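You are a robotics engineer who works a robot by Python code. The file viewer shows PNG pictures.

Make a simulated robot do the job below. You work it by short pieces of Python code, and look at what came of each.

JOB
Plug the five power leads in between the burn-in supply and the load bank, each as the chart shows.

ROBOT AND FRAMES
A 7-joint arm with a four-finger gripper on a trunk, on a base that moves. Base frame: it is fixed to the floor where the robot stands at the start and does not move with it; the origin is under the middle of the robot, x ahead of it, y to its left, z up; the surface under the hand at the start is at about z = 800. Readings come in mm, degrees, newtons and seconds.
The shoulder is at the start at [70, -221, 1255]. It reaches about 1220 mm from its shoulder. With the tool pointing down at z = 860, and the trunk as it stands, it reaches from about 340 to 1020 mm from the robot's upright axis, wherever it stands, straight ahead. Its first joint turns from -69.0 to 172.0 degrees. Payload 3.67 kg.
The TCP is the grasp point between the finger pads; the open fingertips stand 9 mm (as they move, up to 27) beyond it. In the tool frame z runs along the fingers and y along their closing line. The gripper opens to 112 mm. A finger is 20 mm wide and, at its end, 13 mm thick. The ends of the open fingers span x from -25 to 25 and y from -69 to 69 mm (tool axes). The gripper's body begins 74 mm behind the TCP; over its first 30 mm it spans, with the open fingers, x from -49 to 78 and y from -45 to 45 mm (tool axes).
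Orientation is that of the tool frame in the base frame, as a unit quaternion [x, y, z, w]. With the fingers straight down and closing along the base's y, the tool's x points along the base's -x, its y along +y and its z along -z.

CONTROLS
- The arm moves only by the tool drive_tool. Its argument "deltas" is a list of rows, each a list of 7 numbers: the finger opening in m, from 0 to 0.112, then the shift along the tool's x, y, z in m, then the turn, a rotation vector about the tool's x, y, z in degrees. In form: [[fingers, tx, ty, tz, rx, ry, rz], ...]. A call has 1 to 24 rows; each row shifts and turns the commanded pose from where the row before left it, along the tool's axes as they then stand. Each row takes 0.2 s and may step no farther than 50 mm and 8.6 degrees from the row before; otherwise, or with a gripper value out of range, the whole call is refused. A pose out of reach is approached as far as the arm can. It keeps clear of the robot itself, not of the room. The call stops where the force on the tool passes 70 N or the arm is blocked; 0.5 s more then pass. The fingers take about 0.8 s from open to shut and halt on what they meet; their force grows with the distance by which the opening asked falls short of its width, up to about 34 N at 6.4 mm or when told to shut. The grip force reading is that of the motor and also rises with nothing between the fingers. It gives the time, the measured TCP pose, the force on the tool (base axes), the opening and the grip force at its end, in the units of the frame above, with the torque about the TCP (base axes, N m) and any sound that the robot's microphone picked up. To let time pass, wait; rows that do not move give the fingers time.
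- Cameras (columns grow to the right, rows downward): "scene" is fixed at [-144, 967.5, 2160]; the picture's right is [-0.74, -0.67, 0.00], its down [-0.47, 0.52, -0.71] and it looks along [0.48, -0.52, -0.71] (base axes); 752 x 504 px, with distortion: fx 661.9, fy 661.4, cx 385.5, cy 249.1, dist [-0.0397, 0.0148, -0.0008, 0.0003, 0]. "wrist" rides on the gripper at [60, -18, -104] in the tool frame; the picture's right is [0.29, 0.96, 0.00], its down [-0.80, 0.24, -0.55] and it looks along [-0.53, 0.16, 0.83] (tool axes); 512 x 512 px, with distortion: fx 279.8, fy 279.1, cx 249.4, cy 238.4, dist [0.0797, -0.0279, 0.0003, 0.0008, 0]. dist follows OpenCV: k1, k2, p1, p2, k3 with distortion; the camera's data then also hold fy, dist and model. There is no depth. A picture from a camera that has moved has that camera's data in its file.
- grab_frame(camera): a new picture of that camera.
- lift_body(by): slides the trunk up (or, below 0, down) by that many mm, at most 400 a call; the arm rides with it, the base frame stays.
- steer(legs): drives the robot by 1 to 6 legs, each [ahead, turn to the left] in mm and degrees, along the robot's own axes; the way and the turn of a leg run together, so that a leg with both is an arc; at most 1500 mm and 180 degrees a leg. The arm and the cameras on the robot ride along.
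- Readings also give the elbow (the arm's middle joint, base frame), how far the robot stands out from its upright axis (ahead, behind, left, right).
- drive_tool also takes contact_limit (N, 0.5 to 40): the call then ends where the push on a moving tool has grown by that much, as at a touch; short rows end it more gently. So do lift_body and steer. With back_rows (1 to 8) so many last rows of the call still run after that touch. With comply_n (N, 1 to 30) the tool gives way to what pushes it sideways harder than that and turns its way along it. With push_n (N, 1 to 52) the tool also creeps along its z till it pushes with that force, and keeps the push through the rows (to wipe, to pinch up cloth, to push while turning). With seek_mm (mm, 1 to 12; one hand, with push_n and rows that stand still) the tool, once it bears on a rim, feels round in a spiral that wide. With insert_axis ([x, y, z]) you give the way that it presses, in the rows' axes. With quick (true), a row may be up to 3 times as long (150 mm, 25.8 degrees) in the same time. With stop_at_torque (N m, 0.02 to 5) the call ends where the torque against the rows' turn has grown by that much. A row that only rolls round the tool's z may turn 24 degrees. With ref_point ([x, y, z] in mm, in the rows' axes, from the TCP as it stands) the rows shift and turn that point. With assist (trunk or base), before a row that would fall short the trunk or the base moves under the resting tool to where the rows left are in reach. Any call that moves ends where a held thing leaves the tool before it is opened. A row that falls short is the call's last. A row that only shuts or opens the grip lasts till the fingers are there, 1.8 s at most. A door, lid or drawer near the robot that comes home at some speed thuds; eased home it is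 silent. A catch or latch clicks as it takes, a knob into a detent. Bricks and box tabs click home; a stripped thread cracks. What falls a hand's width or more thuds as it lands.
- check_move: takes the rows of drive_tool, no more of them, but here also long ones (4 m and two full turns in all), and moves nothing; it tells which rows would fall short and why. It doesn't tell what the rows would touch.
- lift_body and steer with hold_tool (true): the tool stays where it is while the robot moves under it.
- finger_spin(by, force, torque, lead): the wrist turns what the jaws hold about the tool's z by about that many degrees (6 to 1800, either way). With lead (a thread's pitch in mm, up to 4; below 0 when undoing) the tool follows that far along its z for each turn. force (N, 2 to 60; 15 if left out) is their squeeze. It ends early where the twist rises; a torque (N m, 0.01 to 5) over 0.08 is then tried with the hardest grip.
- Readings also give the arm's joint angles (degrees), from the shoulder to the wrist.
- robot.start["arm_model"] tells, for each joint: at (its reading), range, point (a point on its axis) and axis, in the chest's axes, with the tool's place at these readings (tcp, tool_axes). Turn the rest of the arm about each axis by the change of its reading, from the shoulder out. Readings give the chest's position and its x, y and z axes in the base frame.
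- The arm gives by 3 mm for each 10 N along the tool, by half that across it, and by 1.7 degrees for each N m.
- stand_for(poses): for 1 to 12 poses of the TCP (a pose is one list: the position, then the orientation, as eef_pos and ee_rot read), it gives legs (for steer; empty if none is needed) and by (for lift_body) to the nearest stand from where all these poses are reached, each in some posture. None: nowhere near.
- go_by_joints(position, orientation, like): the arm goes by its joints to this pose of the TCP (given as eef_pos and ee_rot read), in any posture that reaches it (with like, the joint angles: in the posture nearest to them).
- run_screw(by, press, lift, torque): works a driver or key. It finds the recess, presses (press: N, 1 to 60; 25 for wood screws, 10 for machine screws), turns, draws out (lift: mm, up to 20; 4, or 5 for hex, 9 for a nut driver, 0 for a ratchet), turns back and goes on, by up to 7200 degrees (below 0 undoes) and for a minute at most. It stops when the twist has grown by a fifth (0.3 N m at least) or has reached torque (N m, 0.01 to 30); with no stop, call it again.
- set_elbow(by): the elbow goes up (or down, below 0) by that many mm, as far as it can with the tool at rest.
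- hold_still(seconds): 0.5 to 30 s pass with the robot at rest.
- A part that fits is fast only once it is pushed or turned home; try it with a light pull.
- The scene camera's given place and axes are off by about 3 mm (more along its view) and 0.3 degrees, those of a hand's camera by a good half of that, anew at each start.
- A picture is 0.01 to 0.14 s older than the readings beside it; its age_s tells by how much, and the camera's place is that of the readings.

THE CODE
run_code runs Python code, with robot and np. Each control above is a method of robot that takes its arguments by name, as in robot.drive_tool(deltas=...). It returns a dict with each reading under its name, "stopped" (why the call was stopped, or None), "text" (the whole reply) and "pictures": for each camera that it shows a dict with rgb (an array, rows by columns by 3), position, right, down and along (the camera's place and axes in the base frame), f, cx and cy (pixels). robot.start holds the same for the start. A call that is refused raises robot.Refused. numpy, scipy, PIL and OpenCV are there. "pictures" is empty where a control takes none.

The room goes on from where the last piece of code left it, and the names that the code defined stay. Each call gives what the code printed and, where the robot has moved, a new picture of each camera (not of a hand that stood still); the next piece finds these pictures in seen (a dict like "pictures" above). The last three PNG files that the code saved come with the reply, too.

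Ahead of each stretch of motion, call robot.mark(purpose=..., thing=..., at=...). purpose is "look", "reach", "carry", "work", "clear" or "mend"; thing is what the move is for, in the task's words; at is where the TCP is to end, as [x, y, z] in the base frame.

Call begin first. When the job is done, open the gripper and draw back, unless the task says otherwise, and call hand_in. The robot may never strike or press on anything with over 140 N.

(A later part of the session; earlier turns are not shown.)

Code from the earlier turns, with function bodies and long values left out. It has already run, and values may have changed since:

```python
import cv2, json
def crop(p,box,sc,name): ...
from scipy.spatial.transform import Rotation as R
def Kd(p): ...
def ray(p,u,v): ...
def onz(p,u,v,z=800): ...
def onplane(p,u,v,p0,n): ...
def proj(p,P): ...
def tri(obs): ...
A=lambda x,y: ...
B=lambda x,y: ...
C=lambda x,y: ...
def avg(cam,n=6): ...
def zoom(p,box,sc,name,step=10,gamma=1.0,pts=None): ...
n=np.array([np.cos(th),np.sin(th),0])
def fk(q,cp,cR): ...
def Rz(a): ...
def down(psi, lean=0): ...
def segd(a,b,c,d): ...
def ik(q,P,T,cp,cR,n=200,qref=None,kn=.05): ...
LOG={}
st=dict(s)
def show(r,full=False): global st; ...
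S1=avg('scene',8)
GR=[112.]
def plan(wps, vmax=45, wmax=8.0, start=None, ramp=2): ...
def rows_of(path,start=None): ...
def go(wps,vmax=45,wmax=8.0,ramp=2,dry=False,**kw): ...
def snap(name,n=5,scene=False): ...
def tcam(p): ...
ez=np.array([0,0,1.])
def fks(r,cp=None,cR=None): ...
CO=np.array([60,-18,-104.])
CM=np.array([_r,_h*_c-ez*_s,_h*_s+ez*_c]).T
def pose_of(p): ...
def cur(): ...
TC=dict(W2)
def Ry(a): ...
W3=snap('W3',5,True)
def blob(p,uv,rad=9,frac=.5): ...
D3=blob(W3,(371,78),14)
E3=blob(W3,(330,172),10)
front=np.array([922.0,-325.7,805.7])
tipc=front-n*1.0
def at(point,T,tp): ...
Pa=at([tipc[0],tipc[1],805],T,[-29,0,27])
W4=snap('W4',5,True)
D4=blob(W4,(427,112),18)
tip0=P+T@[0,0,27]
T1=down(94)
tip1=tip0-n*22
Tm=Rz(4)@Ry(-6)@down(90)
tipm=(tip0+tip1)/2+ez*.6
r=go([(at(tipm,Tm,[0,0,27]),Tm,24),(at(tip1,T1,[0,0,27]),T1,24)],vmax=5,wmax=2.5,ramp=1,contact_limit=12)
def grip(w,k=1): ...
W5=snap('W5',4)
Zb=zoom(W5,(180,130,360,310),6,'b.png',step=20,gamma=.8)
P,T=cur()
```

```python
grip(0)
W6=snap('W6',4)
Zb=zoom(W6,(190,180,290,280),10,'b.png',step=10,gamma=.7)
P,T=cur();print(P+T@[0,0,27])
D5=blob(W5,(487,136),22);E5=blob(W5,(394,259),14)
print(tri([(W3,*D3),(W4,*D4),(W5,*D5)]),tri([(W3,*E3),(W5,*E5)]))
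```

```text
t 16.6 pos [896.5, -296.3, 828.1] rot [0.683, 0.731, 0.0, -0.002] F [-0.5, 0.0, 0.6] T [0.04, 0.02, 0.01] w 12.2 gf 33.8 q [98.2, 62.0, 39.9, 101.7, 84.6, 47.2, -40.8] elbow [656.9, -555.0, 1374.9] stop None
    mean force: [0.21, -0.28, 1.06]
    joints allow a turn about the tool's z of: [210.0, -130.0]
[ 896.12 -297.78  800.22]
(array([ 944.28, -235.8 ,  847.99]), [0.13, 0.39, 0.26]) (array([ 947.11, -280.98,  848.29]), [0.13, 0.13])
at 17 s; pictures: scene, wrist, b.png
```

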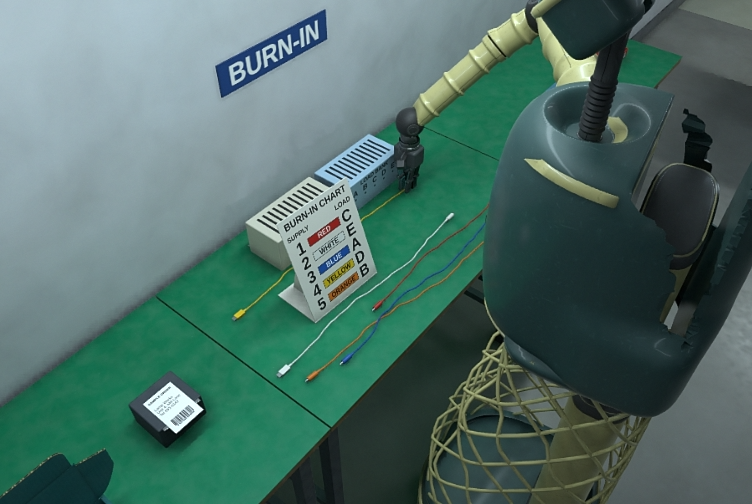

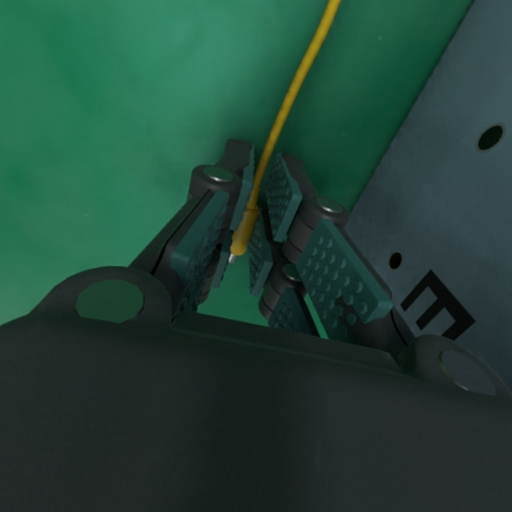

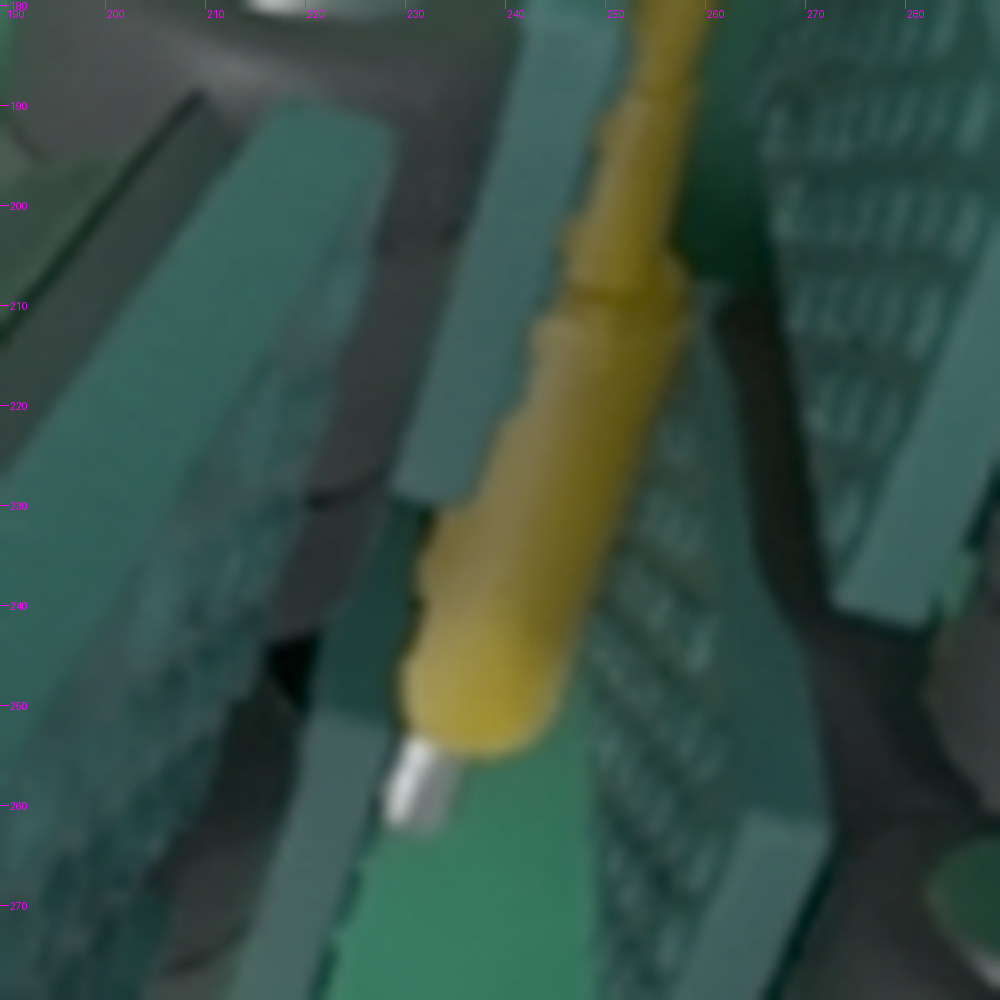

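```python
tip=onplane(TC,231.3,260.3,ez*20.5,ez);print(tip)
th=np.radians(3.7);n=np.array([np.cos(th),np.sin(th),0]);m=np.array([-np.sin(th),np.cos(th),0])
SD=np.array([943.5,-236,847.6])
T1=down(183.7);P1=at(SD-n*7,T1,tip)
robot.mark(purpose='carry',thing='yellow lead, round plug to load D',at=P1.tolist())
P,T=cur()
r=go([(P+[-5,5,28],down(102),0),((P1[0]-14,P1[1]-14,P1[2]+2),down(163)),(P1,T1)],vmax=25)
W7=snap('W7',4)
Zb=zoom(W7,(190,210,290,310),10,'b.png',step=10,gamma=.7,pts=proj(W7,SD))
```

```text
[-36.4    0.28  20.5 ]
t 19.8 pos [903.2, -237.6, 867.2] rot [-0.033, 0.999, -0.002, 0.0] F [-1.0, 0.7, -0.5] T [0.01, 0.0, -0.02] w 11.6 gf 33.8 q [102.4, 57.6, 39.0, 104.8, 85.8, 49.4, -124.7] elbow [686.8, -524.2, 1402.7] stop None
    joints allow a turn about the tool's z of: [290.0, -40.0]
   n 14 err [0.62 0.47 0.6 ] [-0.16  0.04  0.04]
at 20 s; pictures: scene, wrist, b.png
```

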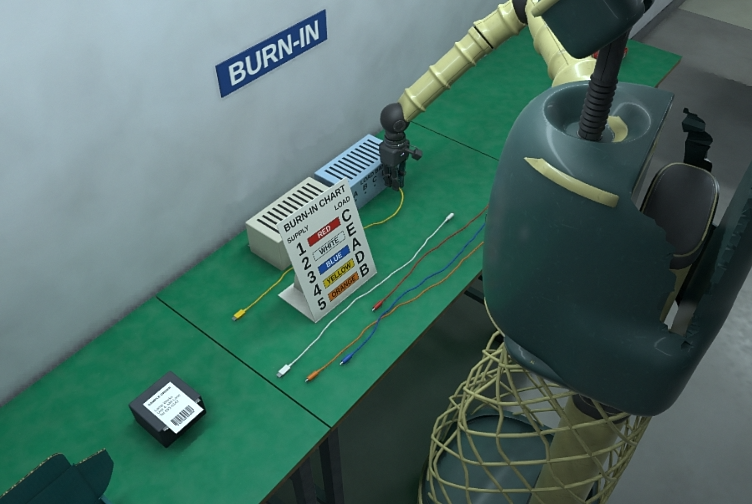

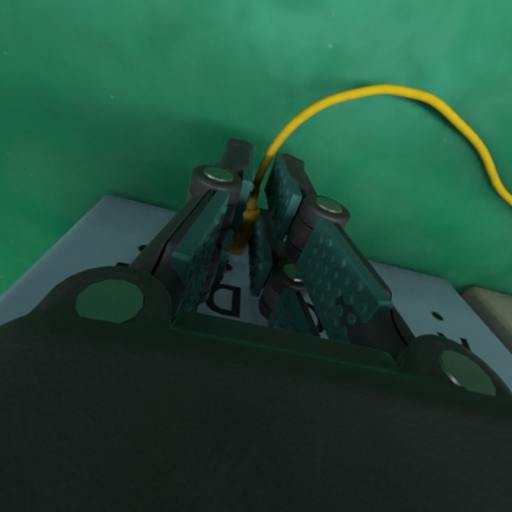

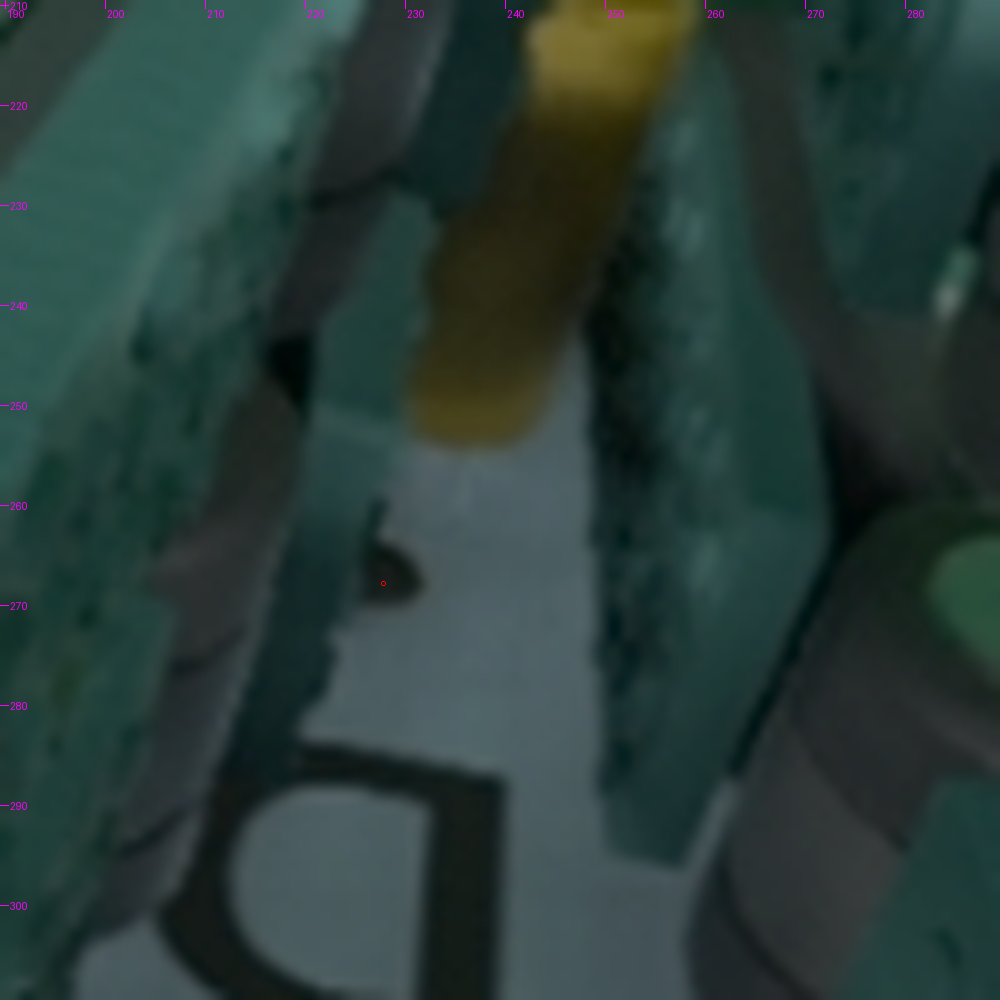

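```python
D7=(226.3,266.8)
X,res=tri([(W3,*D3),(W4,*D4),(W5,*D5),(W7,*D7)]);print(X,res)
SD=onplane(W7,*D7,X,n);print(SD)
A7=blob(W7,(437,316),10);print('A',onplane(W7,*A7,X,n),onz(W7,*A7,SD[2]))
SD=onz(W7,*D7,847.6);print(SD)
def rel(S,tip):
    P,T=cur();d=P+T@tip-S;print('   tip rel (depth,left,up)',np.array([d@n,d@m,d[2]]));return d@n
robot.mark(purpose='work',thing='yellow lead, round plug into load D',at=at(SD+n*9,T1,tip).tolist())
r=go([(at(SD-n*2.5,T1,tip),T1,0),(at(SD+n*10,T1,tip),T1)],vmax=2,ramp=0,contact_limit=6)
rel(SD,tip)
W8=snap('W8',4)
Zb=zoom(W8,(190,210,290,310),10,'b.png',step=10,gamma=.6,pts=proj(W8,SD))
```

```text
[ 946.57 -235.87  844.63] [0.1, 0.85, 0.39, 1.05]
[ 946.6  -236.29  843.2 ]
A [937.38 -93.66 842.19] [936.64 -94.95 843.2 ]
[ 943.06 -237.1   847.6 ]
t 21.3 pos [904.6, -238.9, 867.3] rot [-0.031, 1.0, 0.0, 0.0] F [-1.3, -0.1, 0.1] T [0.01, 0.05, -0.05] w 11.6 gf 34.0 q [102.2, 57.5, 39.0, 104.3, 86.3, 49.3, -125.2] elbow [685.5, -522.9, 1405.1] stop stopped in row 5: the force on the tool changed by as much as was asked; the commanded pose now lies on the row's line, as far along as the tool got
    joints allow a turn about the tool's z of: [300.0, -40.0]
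    stopped in row 5: the force on the tool changed by as much as was asked; the commanded pose now lies on the row's line, as far along as the tool got
   n 9 err [-11.65  -0.45  -1.83] [-0.15  0.07  0.  ]
   tip rel (depth,left,up) [-1.68  0.26 -1.88]
at 21 s; pictures: scene, wrist, b.png
```

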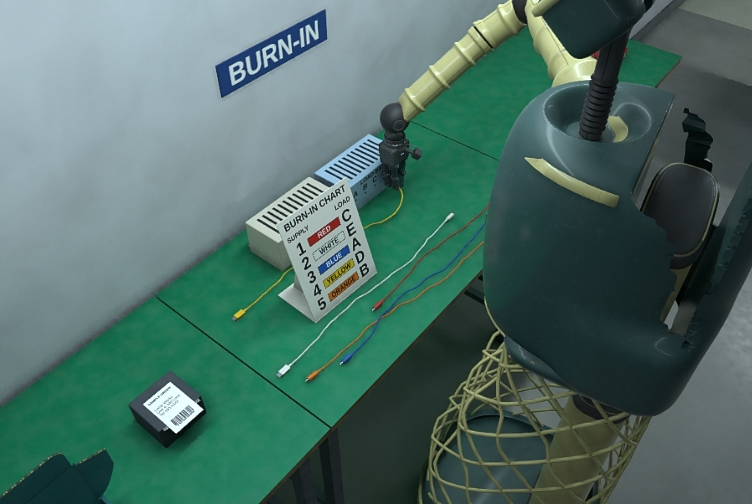

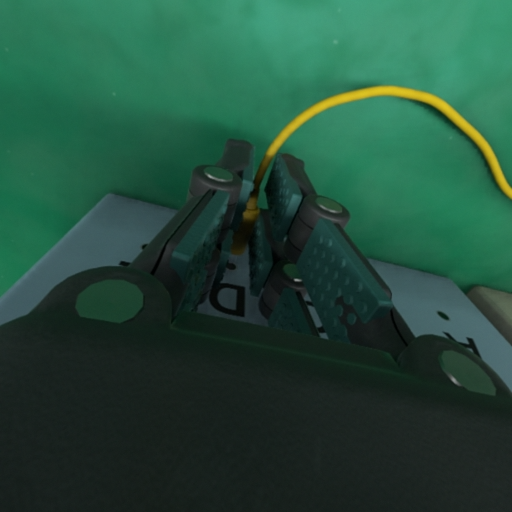

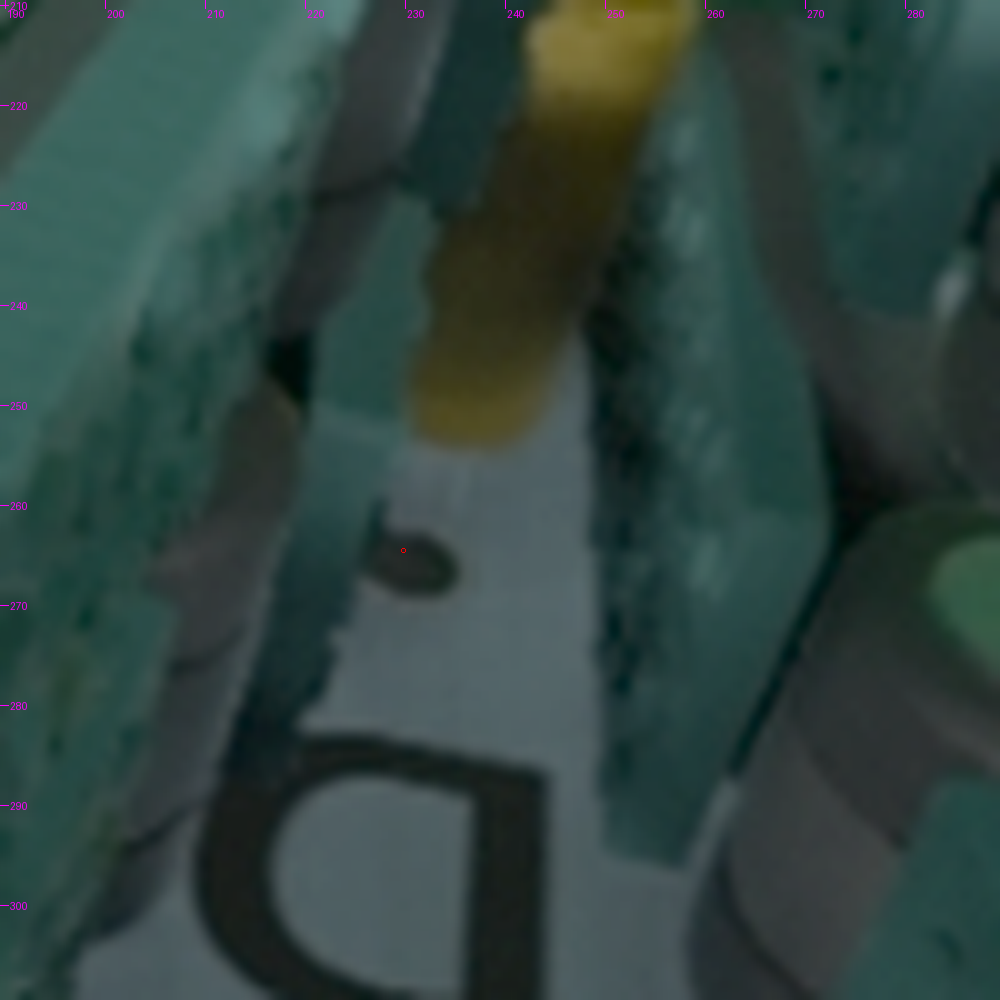

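```python
for k in ['W2','W3','W4','W5','W6','W7','W8']:
    p=LOG[k];r=p['st'];f=fks(r);P,T=pose_of(p)
    print(k,'chest',r['chest position'],r['chest axes'][2],r['trunk travel left (down, up)'],'fk',f[0],'cam-fk',P-f[0],'eef-fk',np.array(r['eef_pos'])-f[0],'elb-fk',np.array(r['elbow'])-f[2][3],'rot',np.degrees(R.from_matrix(T@f[1].T).as_rotvec()))
A8=blob(W8,(443,315),10);print(A7,A8,onplane(W7,*A7,SD,n),onplane(W8,*A8,SD,n))
def stretch(p,box,sc,name,step=5,pts=None,lo=1,hi=99):
    a=p['rgb'].astype(float);sub=a[box[1]:box[3],box[0]:box[2]]
    l,h=np.percentile(sub,lo),np.percentile(sub,hi)
    return zoom(np.clip((a-l)/(h-l)*255,0,255).astype(np.uint8),box,sc,name,step=step,pts=pts)
W8b=avg('wrist',16)
stretch(W8b,(222,248,246,272),36,'b.png')
```

```text
W2 chest [179.0, 19.5, 1371.0] [0.0005, -0.0003, 1.0] [-818.0, 22.0] fk [ 830.15 -189.32 1000.16] cam-fk [-1.02 -0.89 -1.46] eef-fk [-0.05  0.82 -1.06] elb-fk [-2.49  0.22 -0.76] rot [0.08 0.09 0.02]
W3 chest [179.0, 19.6, 1367.6] [0.0004, -0.0007, 1.0] [-818.0, 22.0] fk [ 898.88 -297.42  884.33] cam-fk [-0.54 -2.82 -0.35] eef-fk [ 1.12 -1.18 -1.23] elb-fk [-1.55  2.91 -2.14] rot [-0.1  -0.12  0.02]
W4 chest [179.0, 19.6, 1367.2] [0.0004, -0.0007, 1.0] [-815.0, 25.0] fk [ 913.13 -294.91  831.81] cam-fk [-1.18 -2.19 -0.31] eef-fk [-0.73 -0.29  0.19] elb-fk [0.42 0.49 1.76] rot [-0.08 -0.07 -0.  ]
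W5 chest [179.0, 19.8, 1367.2] [0.0004, -0.0006, 1.0] [-815.0, 25.0] fk [ 897.78 -295.13  828.41] cam-fk [-1.04 -2.78 -0.71] eef-fk [-0.28 -0.97 -1.21] elb-fk [-1.71  0.48 -2.56] rot [-0.08  0.02 -0.03]
W6 chest [179.0, 19.7, 1367.2] [0.0004, -0.0007, 1.0] [-815.0, 25.0] fk [ 896.64 -295.22  827.45] cam-fk [-0.49 -2.63 -0.23] eef-fk [-0.14 -1.08  0.65] elb-fk [-1.73  0.57 -2.06] rot [-0.07 -0.03 -0.07]
W7 chest [179.4, 19.6, 1368.8] [0.0006, -0.0005, 1.0] [-815.0, 25.0] fk [ 902.79 -237.56  867.91] cam-fk [-1.96 -1.05  0.8 ] eef-fk [ 0.41 -0.04 -0.71] elb-fk [ 2.38  3.56 -2.07] rot [0.01 0.02 0.12]
W8 chest [178.9, 19.4, 1368.8] [0.0002, -0.0007, 1.0] [-817.0, 23.0] fk [ 904.24 -239.25  866.17] cam-fk [ 0.84 -0.28  0.1 ] eef-fk [0.36 0.35 1.13] elb-fk [0.79 4.23 1.13] rot [-0.   -0.12  0.17]
(436.905561683806, 315.7024694872434) (442.83132187719065, 315.32795892461303) [934.15 -99.31 846.62] [ 934.31 -101.81  847.79]
at 21 s; pictures: b.png
```

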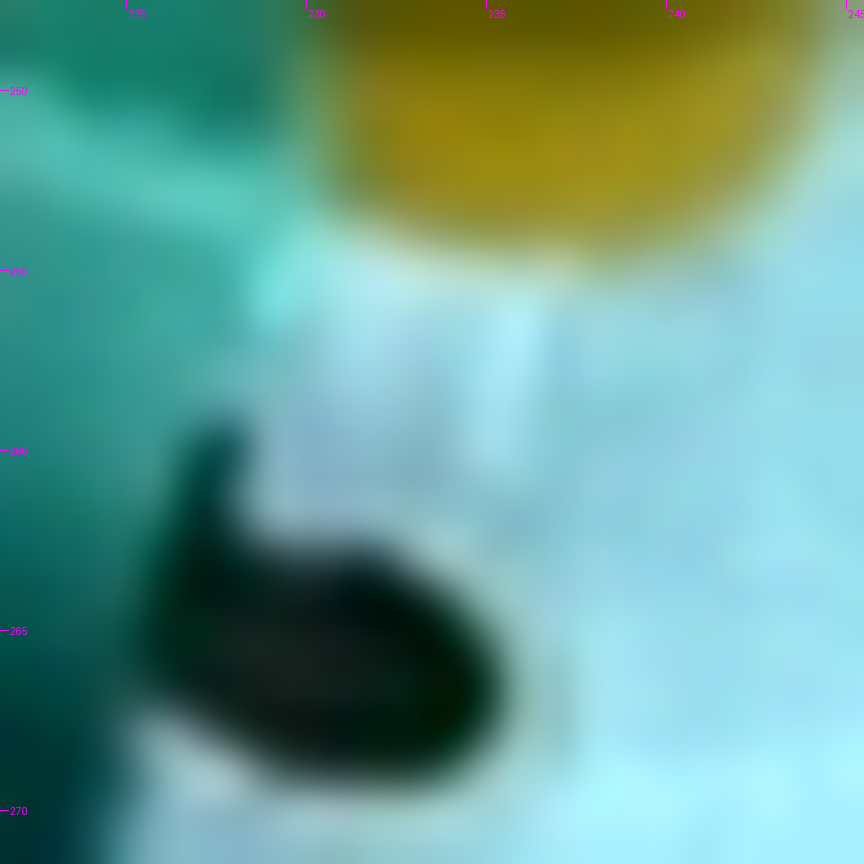

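```python
def meas(r=None,p=None):
    r=r or st;p=p or robot.grab_frame(camera='wrist')['pictures']['wrist']
    P,T=pose_of(p);f=fks(r)
    Tm=R.from_matrix(np.array([T,R.from_matrix(f[1]).as_matrix(),R.from_quat(r['ee_rot']).as_matrix()])).mean().as_matrix()
    return (P+np.array(r['eef_pos'])+f[0])/3,Tm
cur=meas
def still(k=2,**kw):
    return show(robot.drive_tool(deltas=[[GR[0]/1000,0,0,0,0,0,0]]*k,**kw))
print(cur()[0])
still(2,push_n=16,seek_mm=4,insert_axis=[-1,0,0])
print(cur()[0]);rel(SD,tip)
W9=snap('W9',8)
Zb=stretch(W9,(200,220,280,300),12,'b.png',step=10)
```

```text
[ 904.64 -239.23  866.58]
t 26.8 pos [914.0, -237.2, 871.8] rot [-0.027, 1.0, 0.0, -0.014] F [-2.7, -1.8, 0.2] T [-0.01, 0.03, -0.05] w 11.6 gf 34.0 q [102.2, 56.5, 39.6, 102.3, 89.9, 50.4, -127.6] elbow [690.9, -517.5, 1407.7] stop stopped in row 2: it sank and bears again, or is held from two sides; the commanded pose is now the measured one
    mean force: [-7.6, -0.77, 0.92]
    joints allow a turn about the tool's z of: [300.0, -40.0]
    the tool went since the first touch: [9.7, 1.3, 4.5]
    heard: snap
    stopped in row 2: it sank and bears again, or is held from two sides; the commanded pose is now the measured one
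[ 913.55 -237.38  871.37]
   tip rel (depth,left,up) [6.34 1.55 2.26]
at 27 s; pictures: scene, wrist, b.png
```

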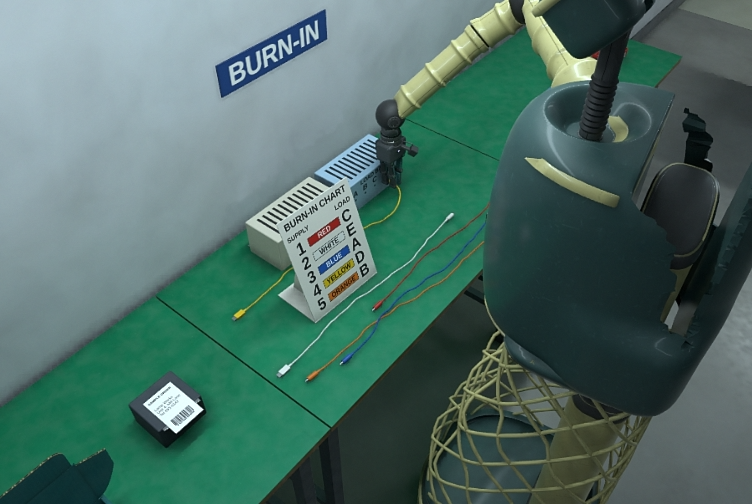

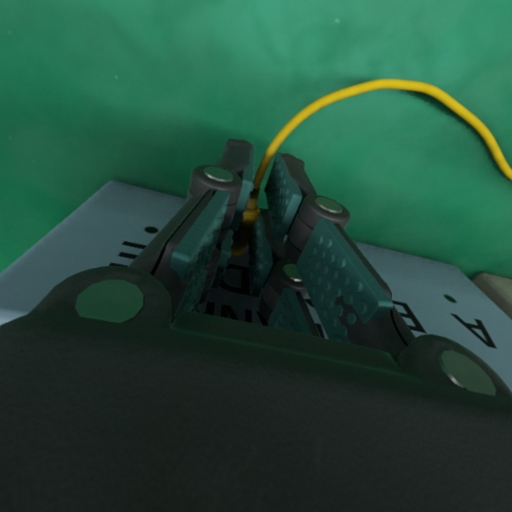

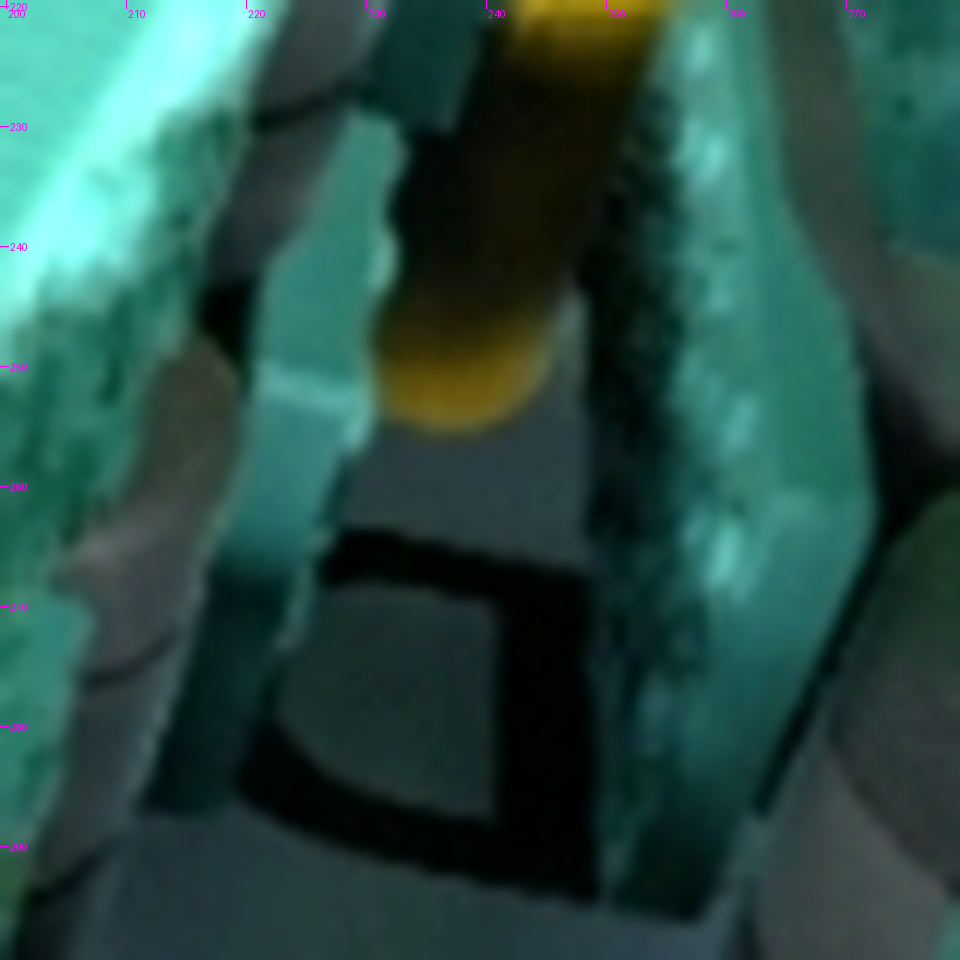

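```python
def pull(ax,d=1.0):
    g=GR[0]/1000
    return show(robot.drive_tool(deltas=[[g,-ax*d/2000,0,0,0,0,0]]*2+[[g,0,0,0,0,0,0]]*3))
PD=cur()
pull(-1,1.0);print(cur()[0])
W10=snap('W10',8)
for W in (W9,W10): print(blob(W,(450,298),10),blob(W,(151,229),8))
```

```text
t 27.8 pos [914.0, -237.3, 871.7] rot [-0.028, 1.0, 0.0, -0.014] F [0.8, -1.9, 0.8] T [0.0, -0.05, 0.01] w 11.6 gf 34.1 q [102.3, 56.6, 39.5, 102.5, 89.6, 50.3, -127.4] elbow [690.9, -517.5, 1407.7] stop None
    mean force: [-0.54, -0.69, 1.17]
    joints allow a turn about the tool's z of: [300.0, -40.0]
[ 913.9  -237.5   871.13]
(449.60366234577543, 298.3086834296424) (150.94294819927674, 229.55415380042604)
(449.5512115535682, 298.2594517292082) (150.91956462212485, 229.58652792990142)
at 28 s; pictures: scene, wrist
```

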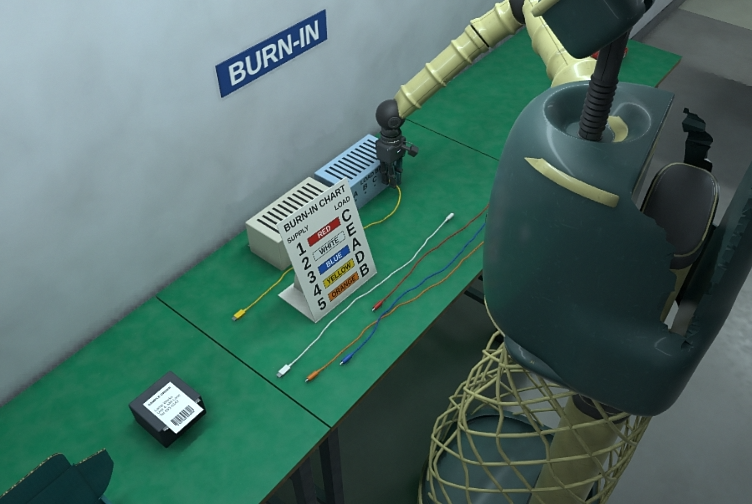

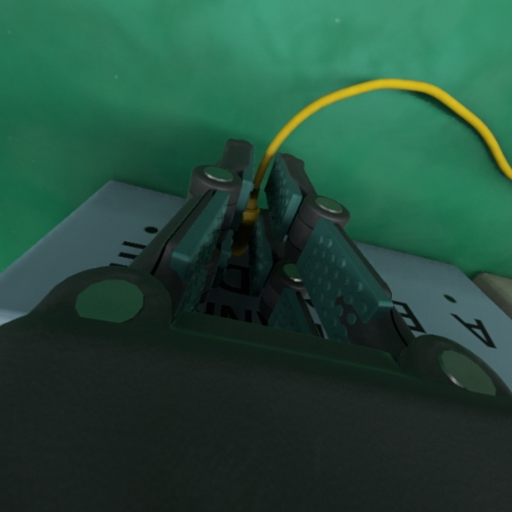

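```python
pull(-1,1.0);print(cur()[0])
W11=snap('W11',8)
for W in (W10,W11): print(blob(W,(450,298),10),blob(W,(151,229),8))
```

```text
t 28.9 pos [913.9, -237.3, 871.7] rot [-0.027, 1.0, 0.001, -0.012] F [1.4, -0.6, 0.3] T [0.01, -0.07, 0.0] w 11.6 gf 34.0 q [102.3, 56.6, 39.5, 102.5, 89.6, 50.3, -127.4] elbow [690.9, -517.5, 1407.7] stop None
    mean force: [1.63, -0.26, 1.67]
    joints allow a turn about the tool's z of: [300.0, -40.0]
[ 914.16 -237.33  871.22]
(449.5512115535682, 298.2594517292082) (150.91956462212485, 229.58652792990142)
(449.55204424254396, 298.27849101323324) (150.9324414715719, 229.59448160535118)
at 29 s; pictures: scene, wrist
```

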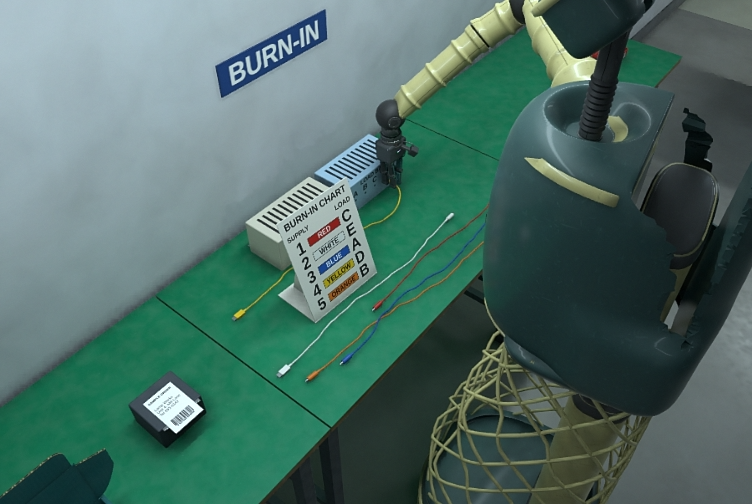

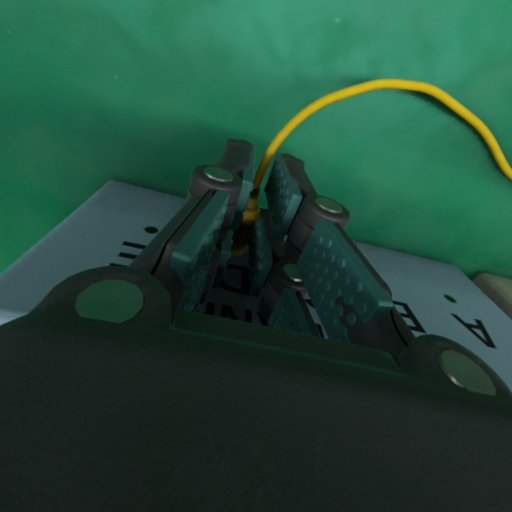

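```python
P,T=cur()
robot.mark(purpose='clear',thing='yellow lead, round plug',at=(P+[-6,0,35]).tolist())
grip(28)
robot.mark(purpose='reach',thing='yellow lead, flat plug',at=[874,380,828])
r=go([(P+[-8,0,32],down(184),28),((885,-170,930),down(192)),((877,-28,946),down(205))],vmax=40)
W12=snap('W12',6,True)
Zb=zoom(W12,(300,100,512,400),4,'b.png',step=20,gamma=.7)
Za=zoom(LOG['W12_s'],(330,140,430,240),9,'a.png')
```

```text
t 29.5 pos [914.2, -237.5, 869.6] rot [-0.027, 1.0, -0.001, -0.013] F [-0.2, -0.1, 0.5] T [-0.02, 0.0, 0.0] w 27.5 gf 0.1 q [102.2, 56.6, 39.5, 102.6, 89.5, 50.2, -127.2] elbow [690.9, -517.5, 1407.7] stop None
    mean force: [0.48, -0.16, 0.43]
    joints allow a turn about the tool's z of: [300.0, -40.0]
t 31.8 pos [876.3, -28.5, 945.5] rot [-0.214, 0.977, -0.002, -0.001] F [1.2, -0.1, 0.4] T [0.0, 0.0, 0.03] w 27.5 gf 0.0 q [105.2, 40.6, 45.4, 110.3, 89.6, 54.1, -126.3] elbow [762.4, -398.6, 1449.0] stop None
    joints allow a turn about the tool's z of: [300.0, -40.0]
   n 9 err [-1.12 -0.13 -0.05] [-0.27  0.1  -0.28]
at 32 s; pictures: scene, wrist, b.png, a.png
```

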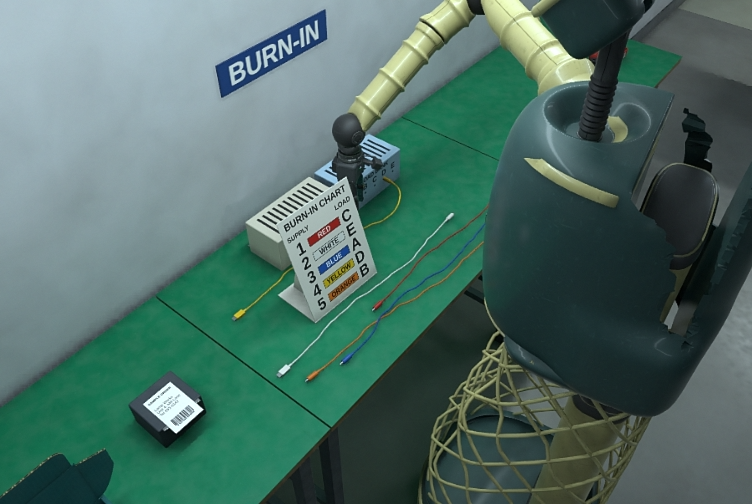

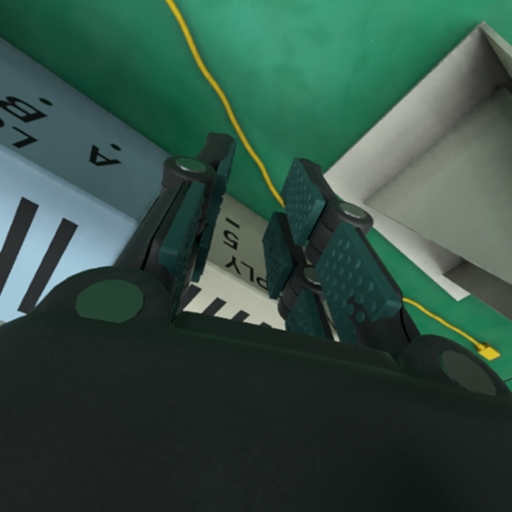

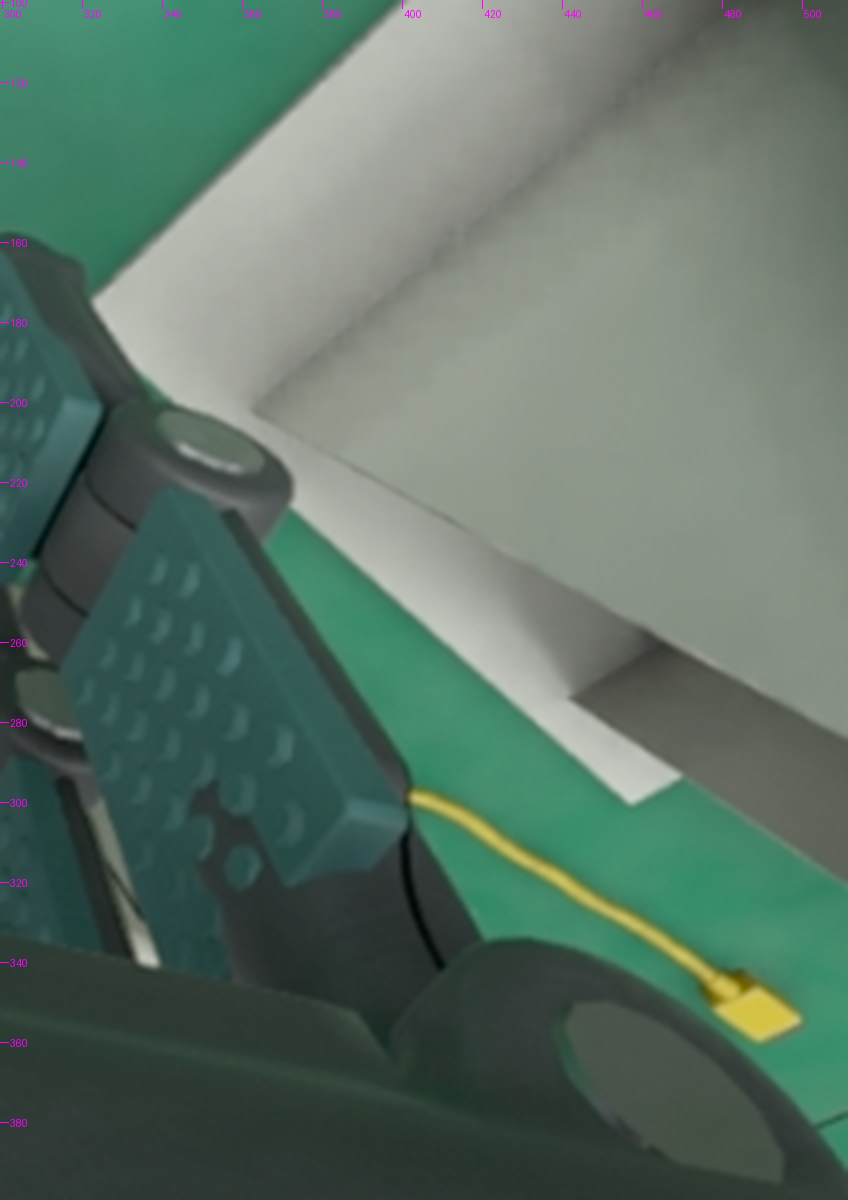

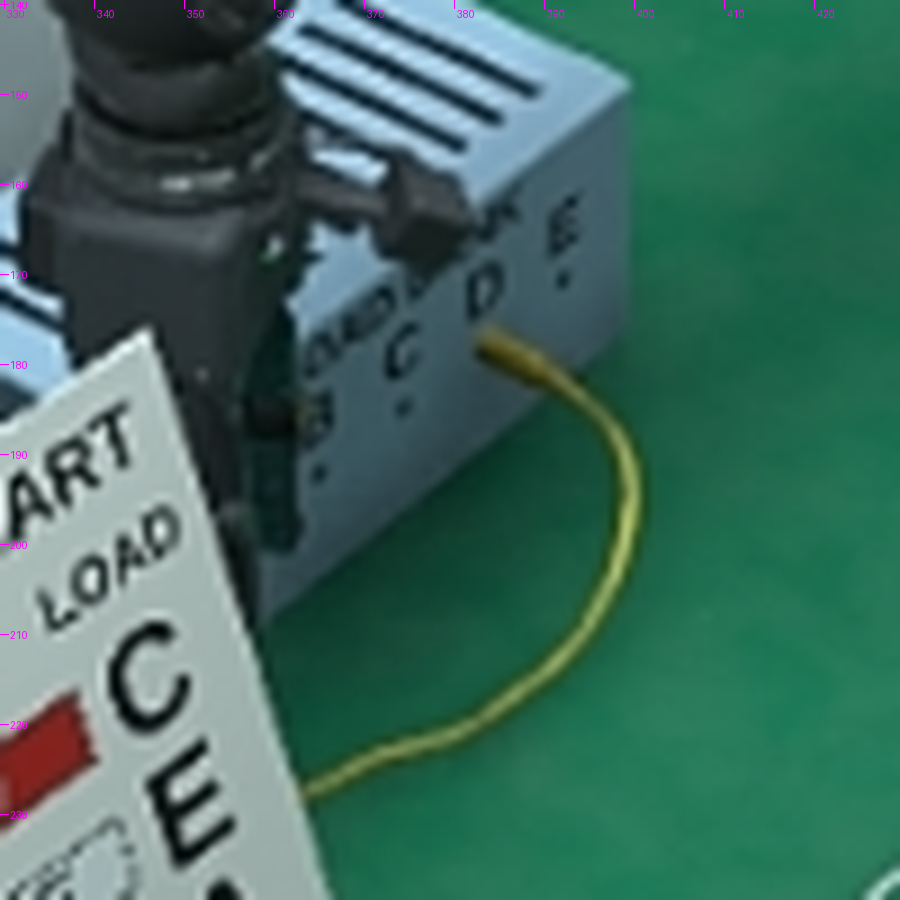

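```python
def fix(p):
    P,T=meas(p['st'],p);q=dict(p);q['position']=P+T@CO
    for i,k in enumerate(('right','down','along')):q[k]=T@CM[:,i]
    return q
V=fix(W12)
print('base',onz(V,*Zb(92,297),803),onz(V,*Zb(633,806),803),onz(V,483,22,803))
g1=onz(V,*Zb(252,410),803);g2=onz(V,*Zb(568,697),803);print(g1,g2)
ec=np.array([-.02,1,0])
print(onplane(V,*Zb(846,737),g1,ec),onplane(V,*Zb(846,885),g2,ec))
print('edge',onplane(V,511,47,onz(V,483,22,803),ec),onplane(V,511,82,[712,90,803],ec))
S5=blob(V,(232,222),12);A12=blob(V,(115,147),8);B12=blob(V,(46,101),10)
print(onplane(V,*S5,[927.5,0,0],n),onplane(V,*A12,[943,-236,0],n),onplane(V,*B12,[943,-236,0],n))
print(onz(V,1,39),onz(V,168,154),onz(V,226,193),onz(V,268,222))
print('yu',onz(V,*Zb(757,1013),808))
Zc=zoom(W12,(180,170,310,340),7,'c.png',step=10,gamma=.7)
d=np.abs(LOG['W12_s']['rgb'].astype(int)-S1['rgb']).astype(np.uint8)
zoom(np.clip(d*3.,0,255),(220,140,460,390),4,'a.png',step=20)
```

```text
base [854.5   41.21 803.  ] [854.6  281.99 803.  ] [715.84  40.04 803.  ]
[848.    91.71 803.  ] [845.25 229.36 803.  ]
[817.7   91.11 942.28] [829.22 229.04 878.39]
edge [734.1   40.41 853.75] [719.24  90.14 804.54]
[927.64  -2.14 846.39] [ 934.39 -102.84  846.74] [ 937.3  -147.92  847.11]
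[ 942.61 -203.1   800.  ] [933.53 -73.79 800.  ] [928.52 -12.28 800.  ] [925.09  40.37 800.  ]
yu [875.17 394.07 808.  ]
at 32 s; pictures: c.png, a.png
```

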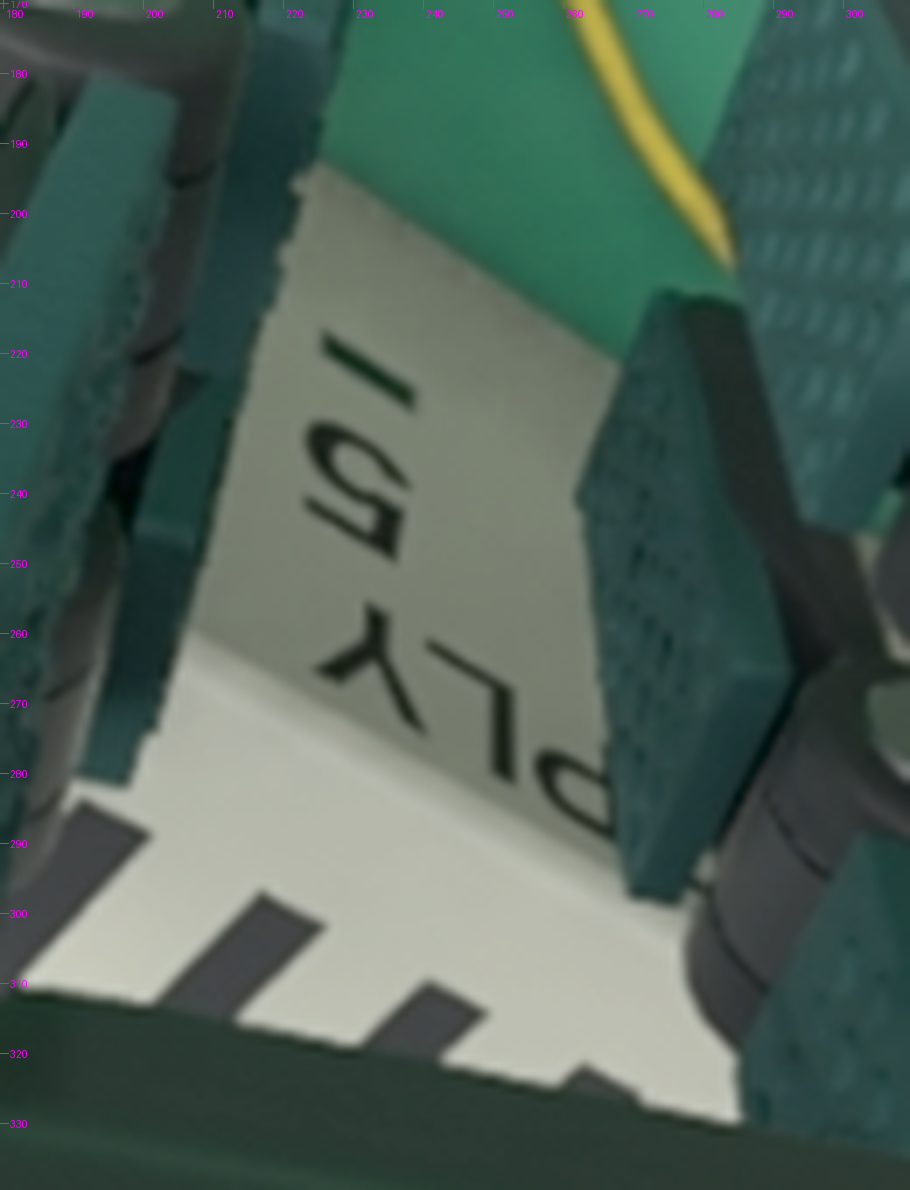

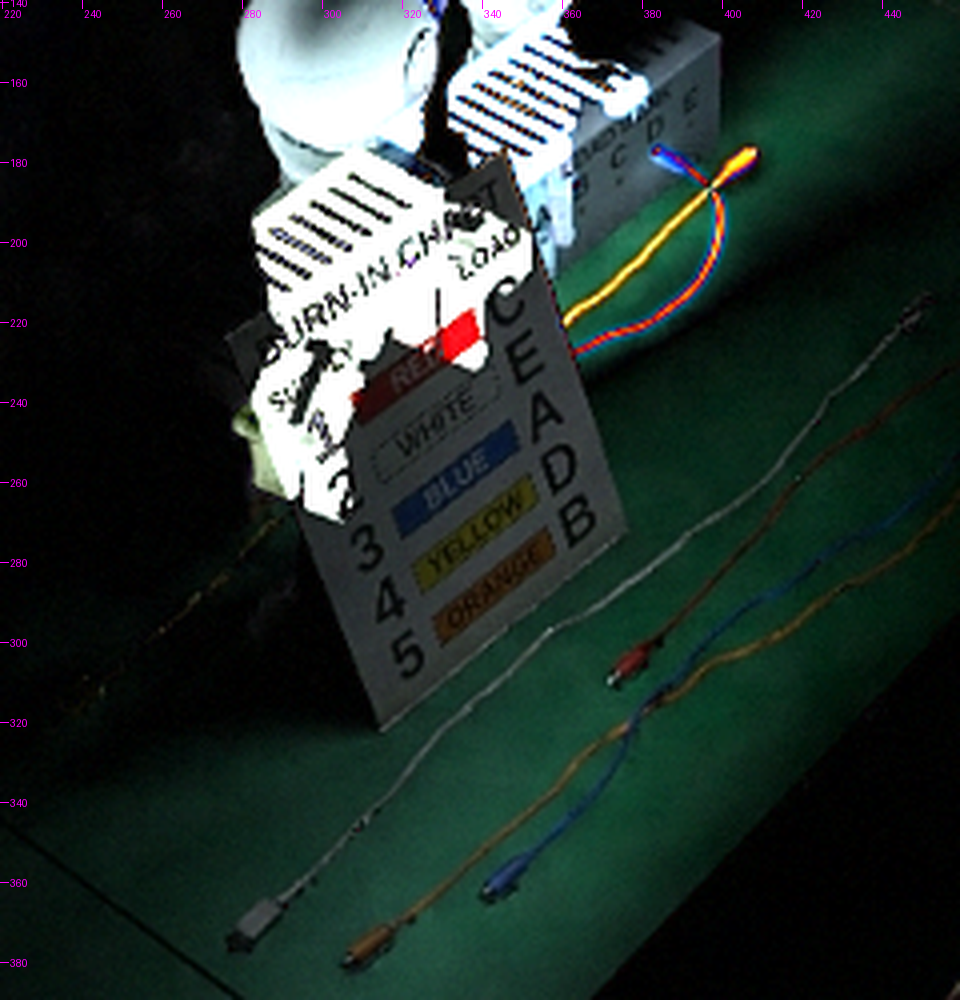

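```python
MASK=np.zeros((512,512),np.uint8)
for poly in ([(208,133),(235,137),(222,200),(200,285),(180,312),(120,268),(162,185),(165,158),(197,155)],[(295,158),(318,165),(335,198),(372,215),(368,235),(402,295),(420,335),(335,340),(285,330),(260,300),(268,295),(262,240),(273,212),(283,212),(280,190)],[(0,325),(50,290),(80,270),(120,268),(170,310),(335,340),(420,335),(470,345),(512,400),(512,512),(0,512)]):
    cv2.fillPoly(MASK,[np.array(poly,np.int32)],1)
MASK[[0,-1],:]=1;MASK[:,[0,-1]]=1
DT=cv2.distanceTransform(1-MASK,cv2.DIST_L2,3)
def camat(P,T):
    q=dict(TC);q['position']=np.array(P)+T@CO
    for i,k in enumerate(('right','down','along')):q[k]=T@CM[:,i]
    return q
def vis(P,T,X):
    uv=proj(camat(P,T),X);return np.array([DT[int(v),int(u)] if 0<=u<512 and 0<=v<512 else 0 for u,v in uv]),uv
SS=np.array([np.array([927.6,-2,847])+m*45.2*(5-k) for k in range(1,6)])
out=[]
for psi in range(100,205,10):
  for y in range(0,300,15):
    for z in (960,1000):
      for x in (900,915):
        T=down(psi);P=np.array([x,y,z])
        if min((P+T@[80,-18,0])[0],(P+T@[65,-40,0])[0],(P+T@[49,45,0])[0],(P+T@[49,-45,0])[0])<833: continue
        d,uv=vis(P,T,SS)
        out.append((int((d[:4]>7).sum()),round(920-(P+T@CO)[0])/(z+104-847),psi,x,y,z,d))
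out.sort(key=lambda o:(-o[0],-o[1]))
for o in out[:14]:print(o)
```

```text
(4, 0.31336405529953915, 160, 915, 15, 960, array([34.38, 82.7 , 30.12,  7.39,  0.  ], dtype=float32))
(4, 0.31336405529953915, 160, 915, 30, 960, array([55.39, 71.74, 14.23, 25.44,  0.  ], dtype=float32))
(4, 0.3087557603686636, 170, 915, 15, 960, array([51.57, 52.99, 18.34,  7.39,  0.  ], dtype=float32))
(4, 0.3087557603686636, 170, 915, 180, 960, array([13.78,  8.6 , 43.46, 59.21,  0.  ]))
(4, 0.30414746543778803, 150, 915, 15, 960, array([21.01, 91.68, 42.03,  9.59,  3.69], dtype=float32))
(4, 0.30414746543778803, 150, 915, 30, 960, array([44.89, 88.18, 28.43, 24.77,  0.  ], dtype=float32))
(4, 0.30414746543778803, 150, 915, 45, 960, array([68.76, 65.31, 16.65, 18.15,  0.  ], dtype=float32))
(4, 0.2995391705069124, 180, 915, 180, 960, array([13.78, 17.39, 55.85, 50.61,  0.  ]))
(4, 0.2903225806451613, 140, 915, 15, 960, array([14.32, 76.4 , 59.1 , 14.36,  7.64], dtype=float32))
(4, 0.2903225806451613, 140, 915, 30, 960, array([41.07, 86.91, 41.39, 25.6 ,  0.  ], dtype=float32))
(4, 0.2903225806451613, 140, 915, 45, 960, array([61.12, 81.17, 25.78, 21.01,  0.  ], dtype=float32))
(4, 0.2903225806451613, 140, 915, 270, 960, array([ 7.39, 36.97, 38.81, 28.65,  0.  ]))
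(4, 0.2903225806451613, 140, 915, 285, 960, array([19.17, 45.84, 39.84, 16.24,  0.  ]))
(4, 0.28110599078341014, 190, 915, 180, 960, array([13.37, 21.08, 77.15, 47.75,  0.  ]))
at 32 s; pictures: none, as the robot has not moved
```

```python
r=go([((908,-5,958),down(175),30),((922,40,965),down(146))],vmax=35)
W13=snap('W13',8)
Zb=zoom(W13,(220,90,512,290),4,'b.png',step=20,gamma=.7,pts=proj(fix(W13),SS))
```

```text
t 34.2 pos [922.1, 39.4, 966.0] rot [0.29, 0.957, 0.005, -0.001] F [-0.1, 0.7, -0.1] T [0.01, 0.0, 0.02] w 30.5 gf 0.1 q [104.5, 33.6, 48.6, 102.2, 96.4, 55.0, -71.0] elbow [788.7, -335.5, 1455.8] stop None
    joints allow a turn about the tool's z of: [280.0, -100.0]
   n 10 err [-0.24 -1.27  1.53] [ 0.47 -0.06  0.33]
at 34 s; pictures: scene, wrist, b.png
```

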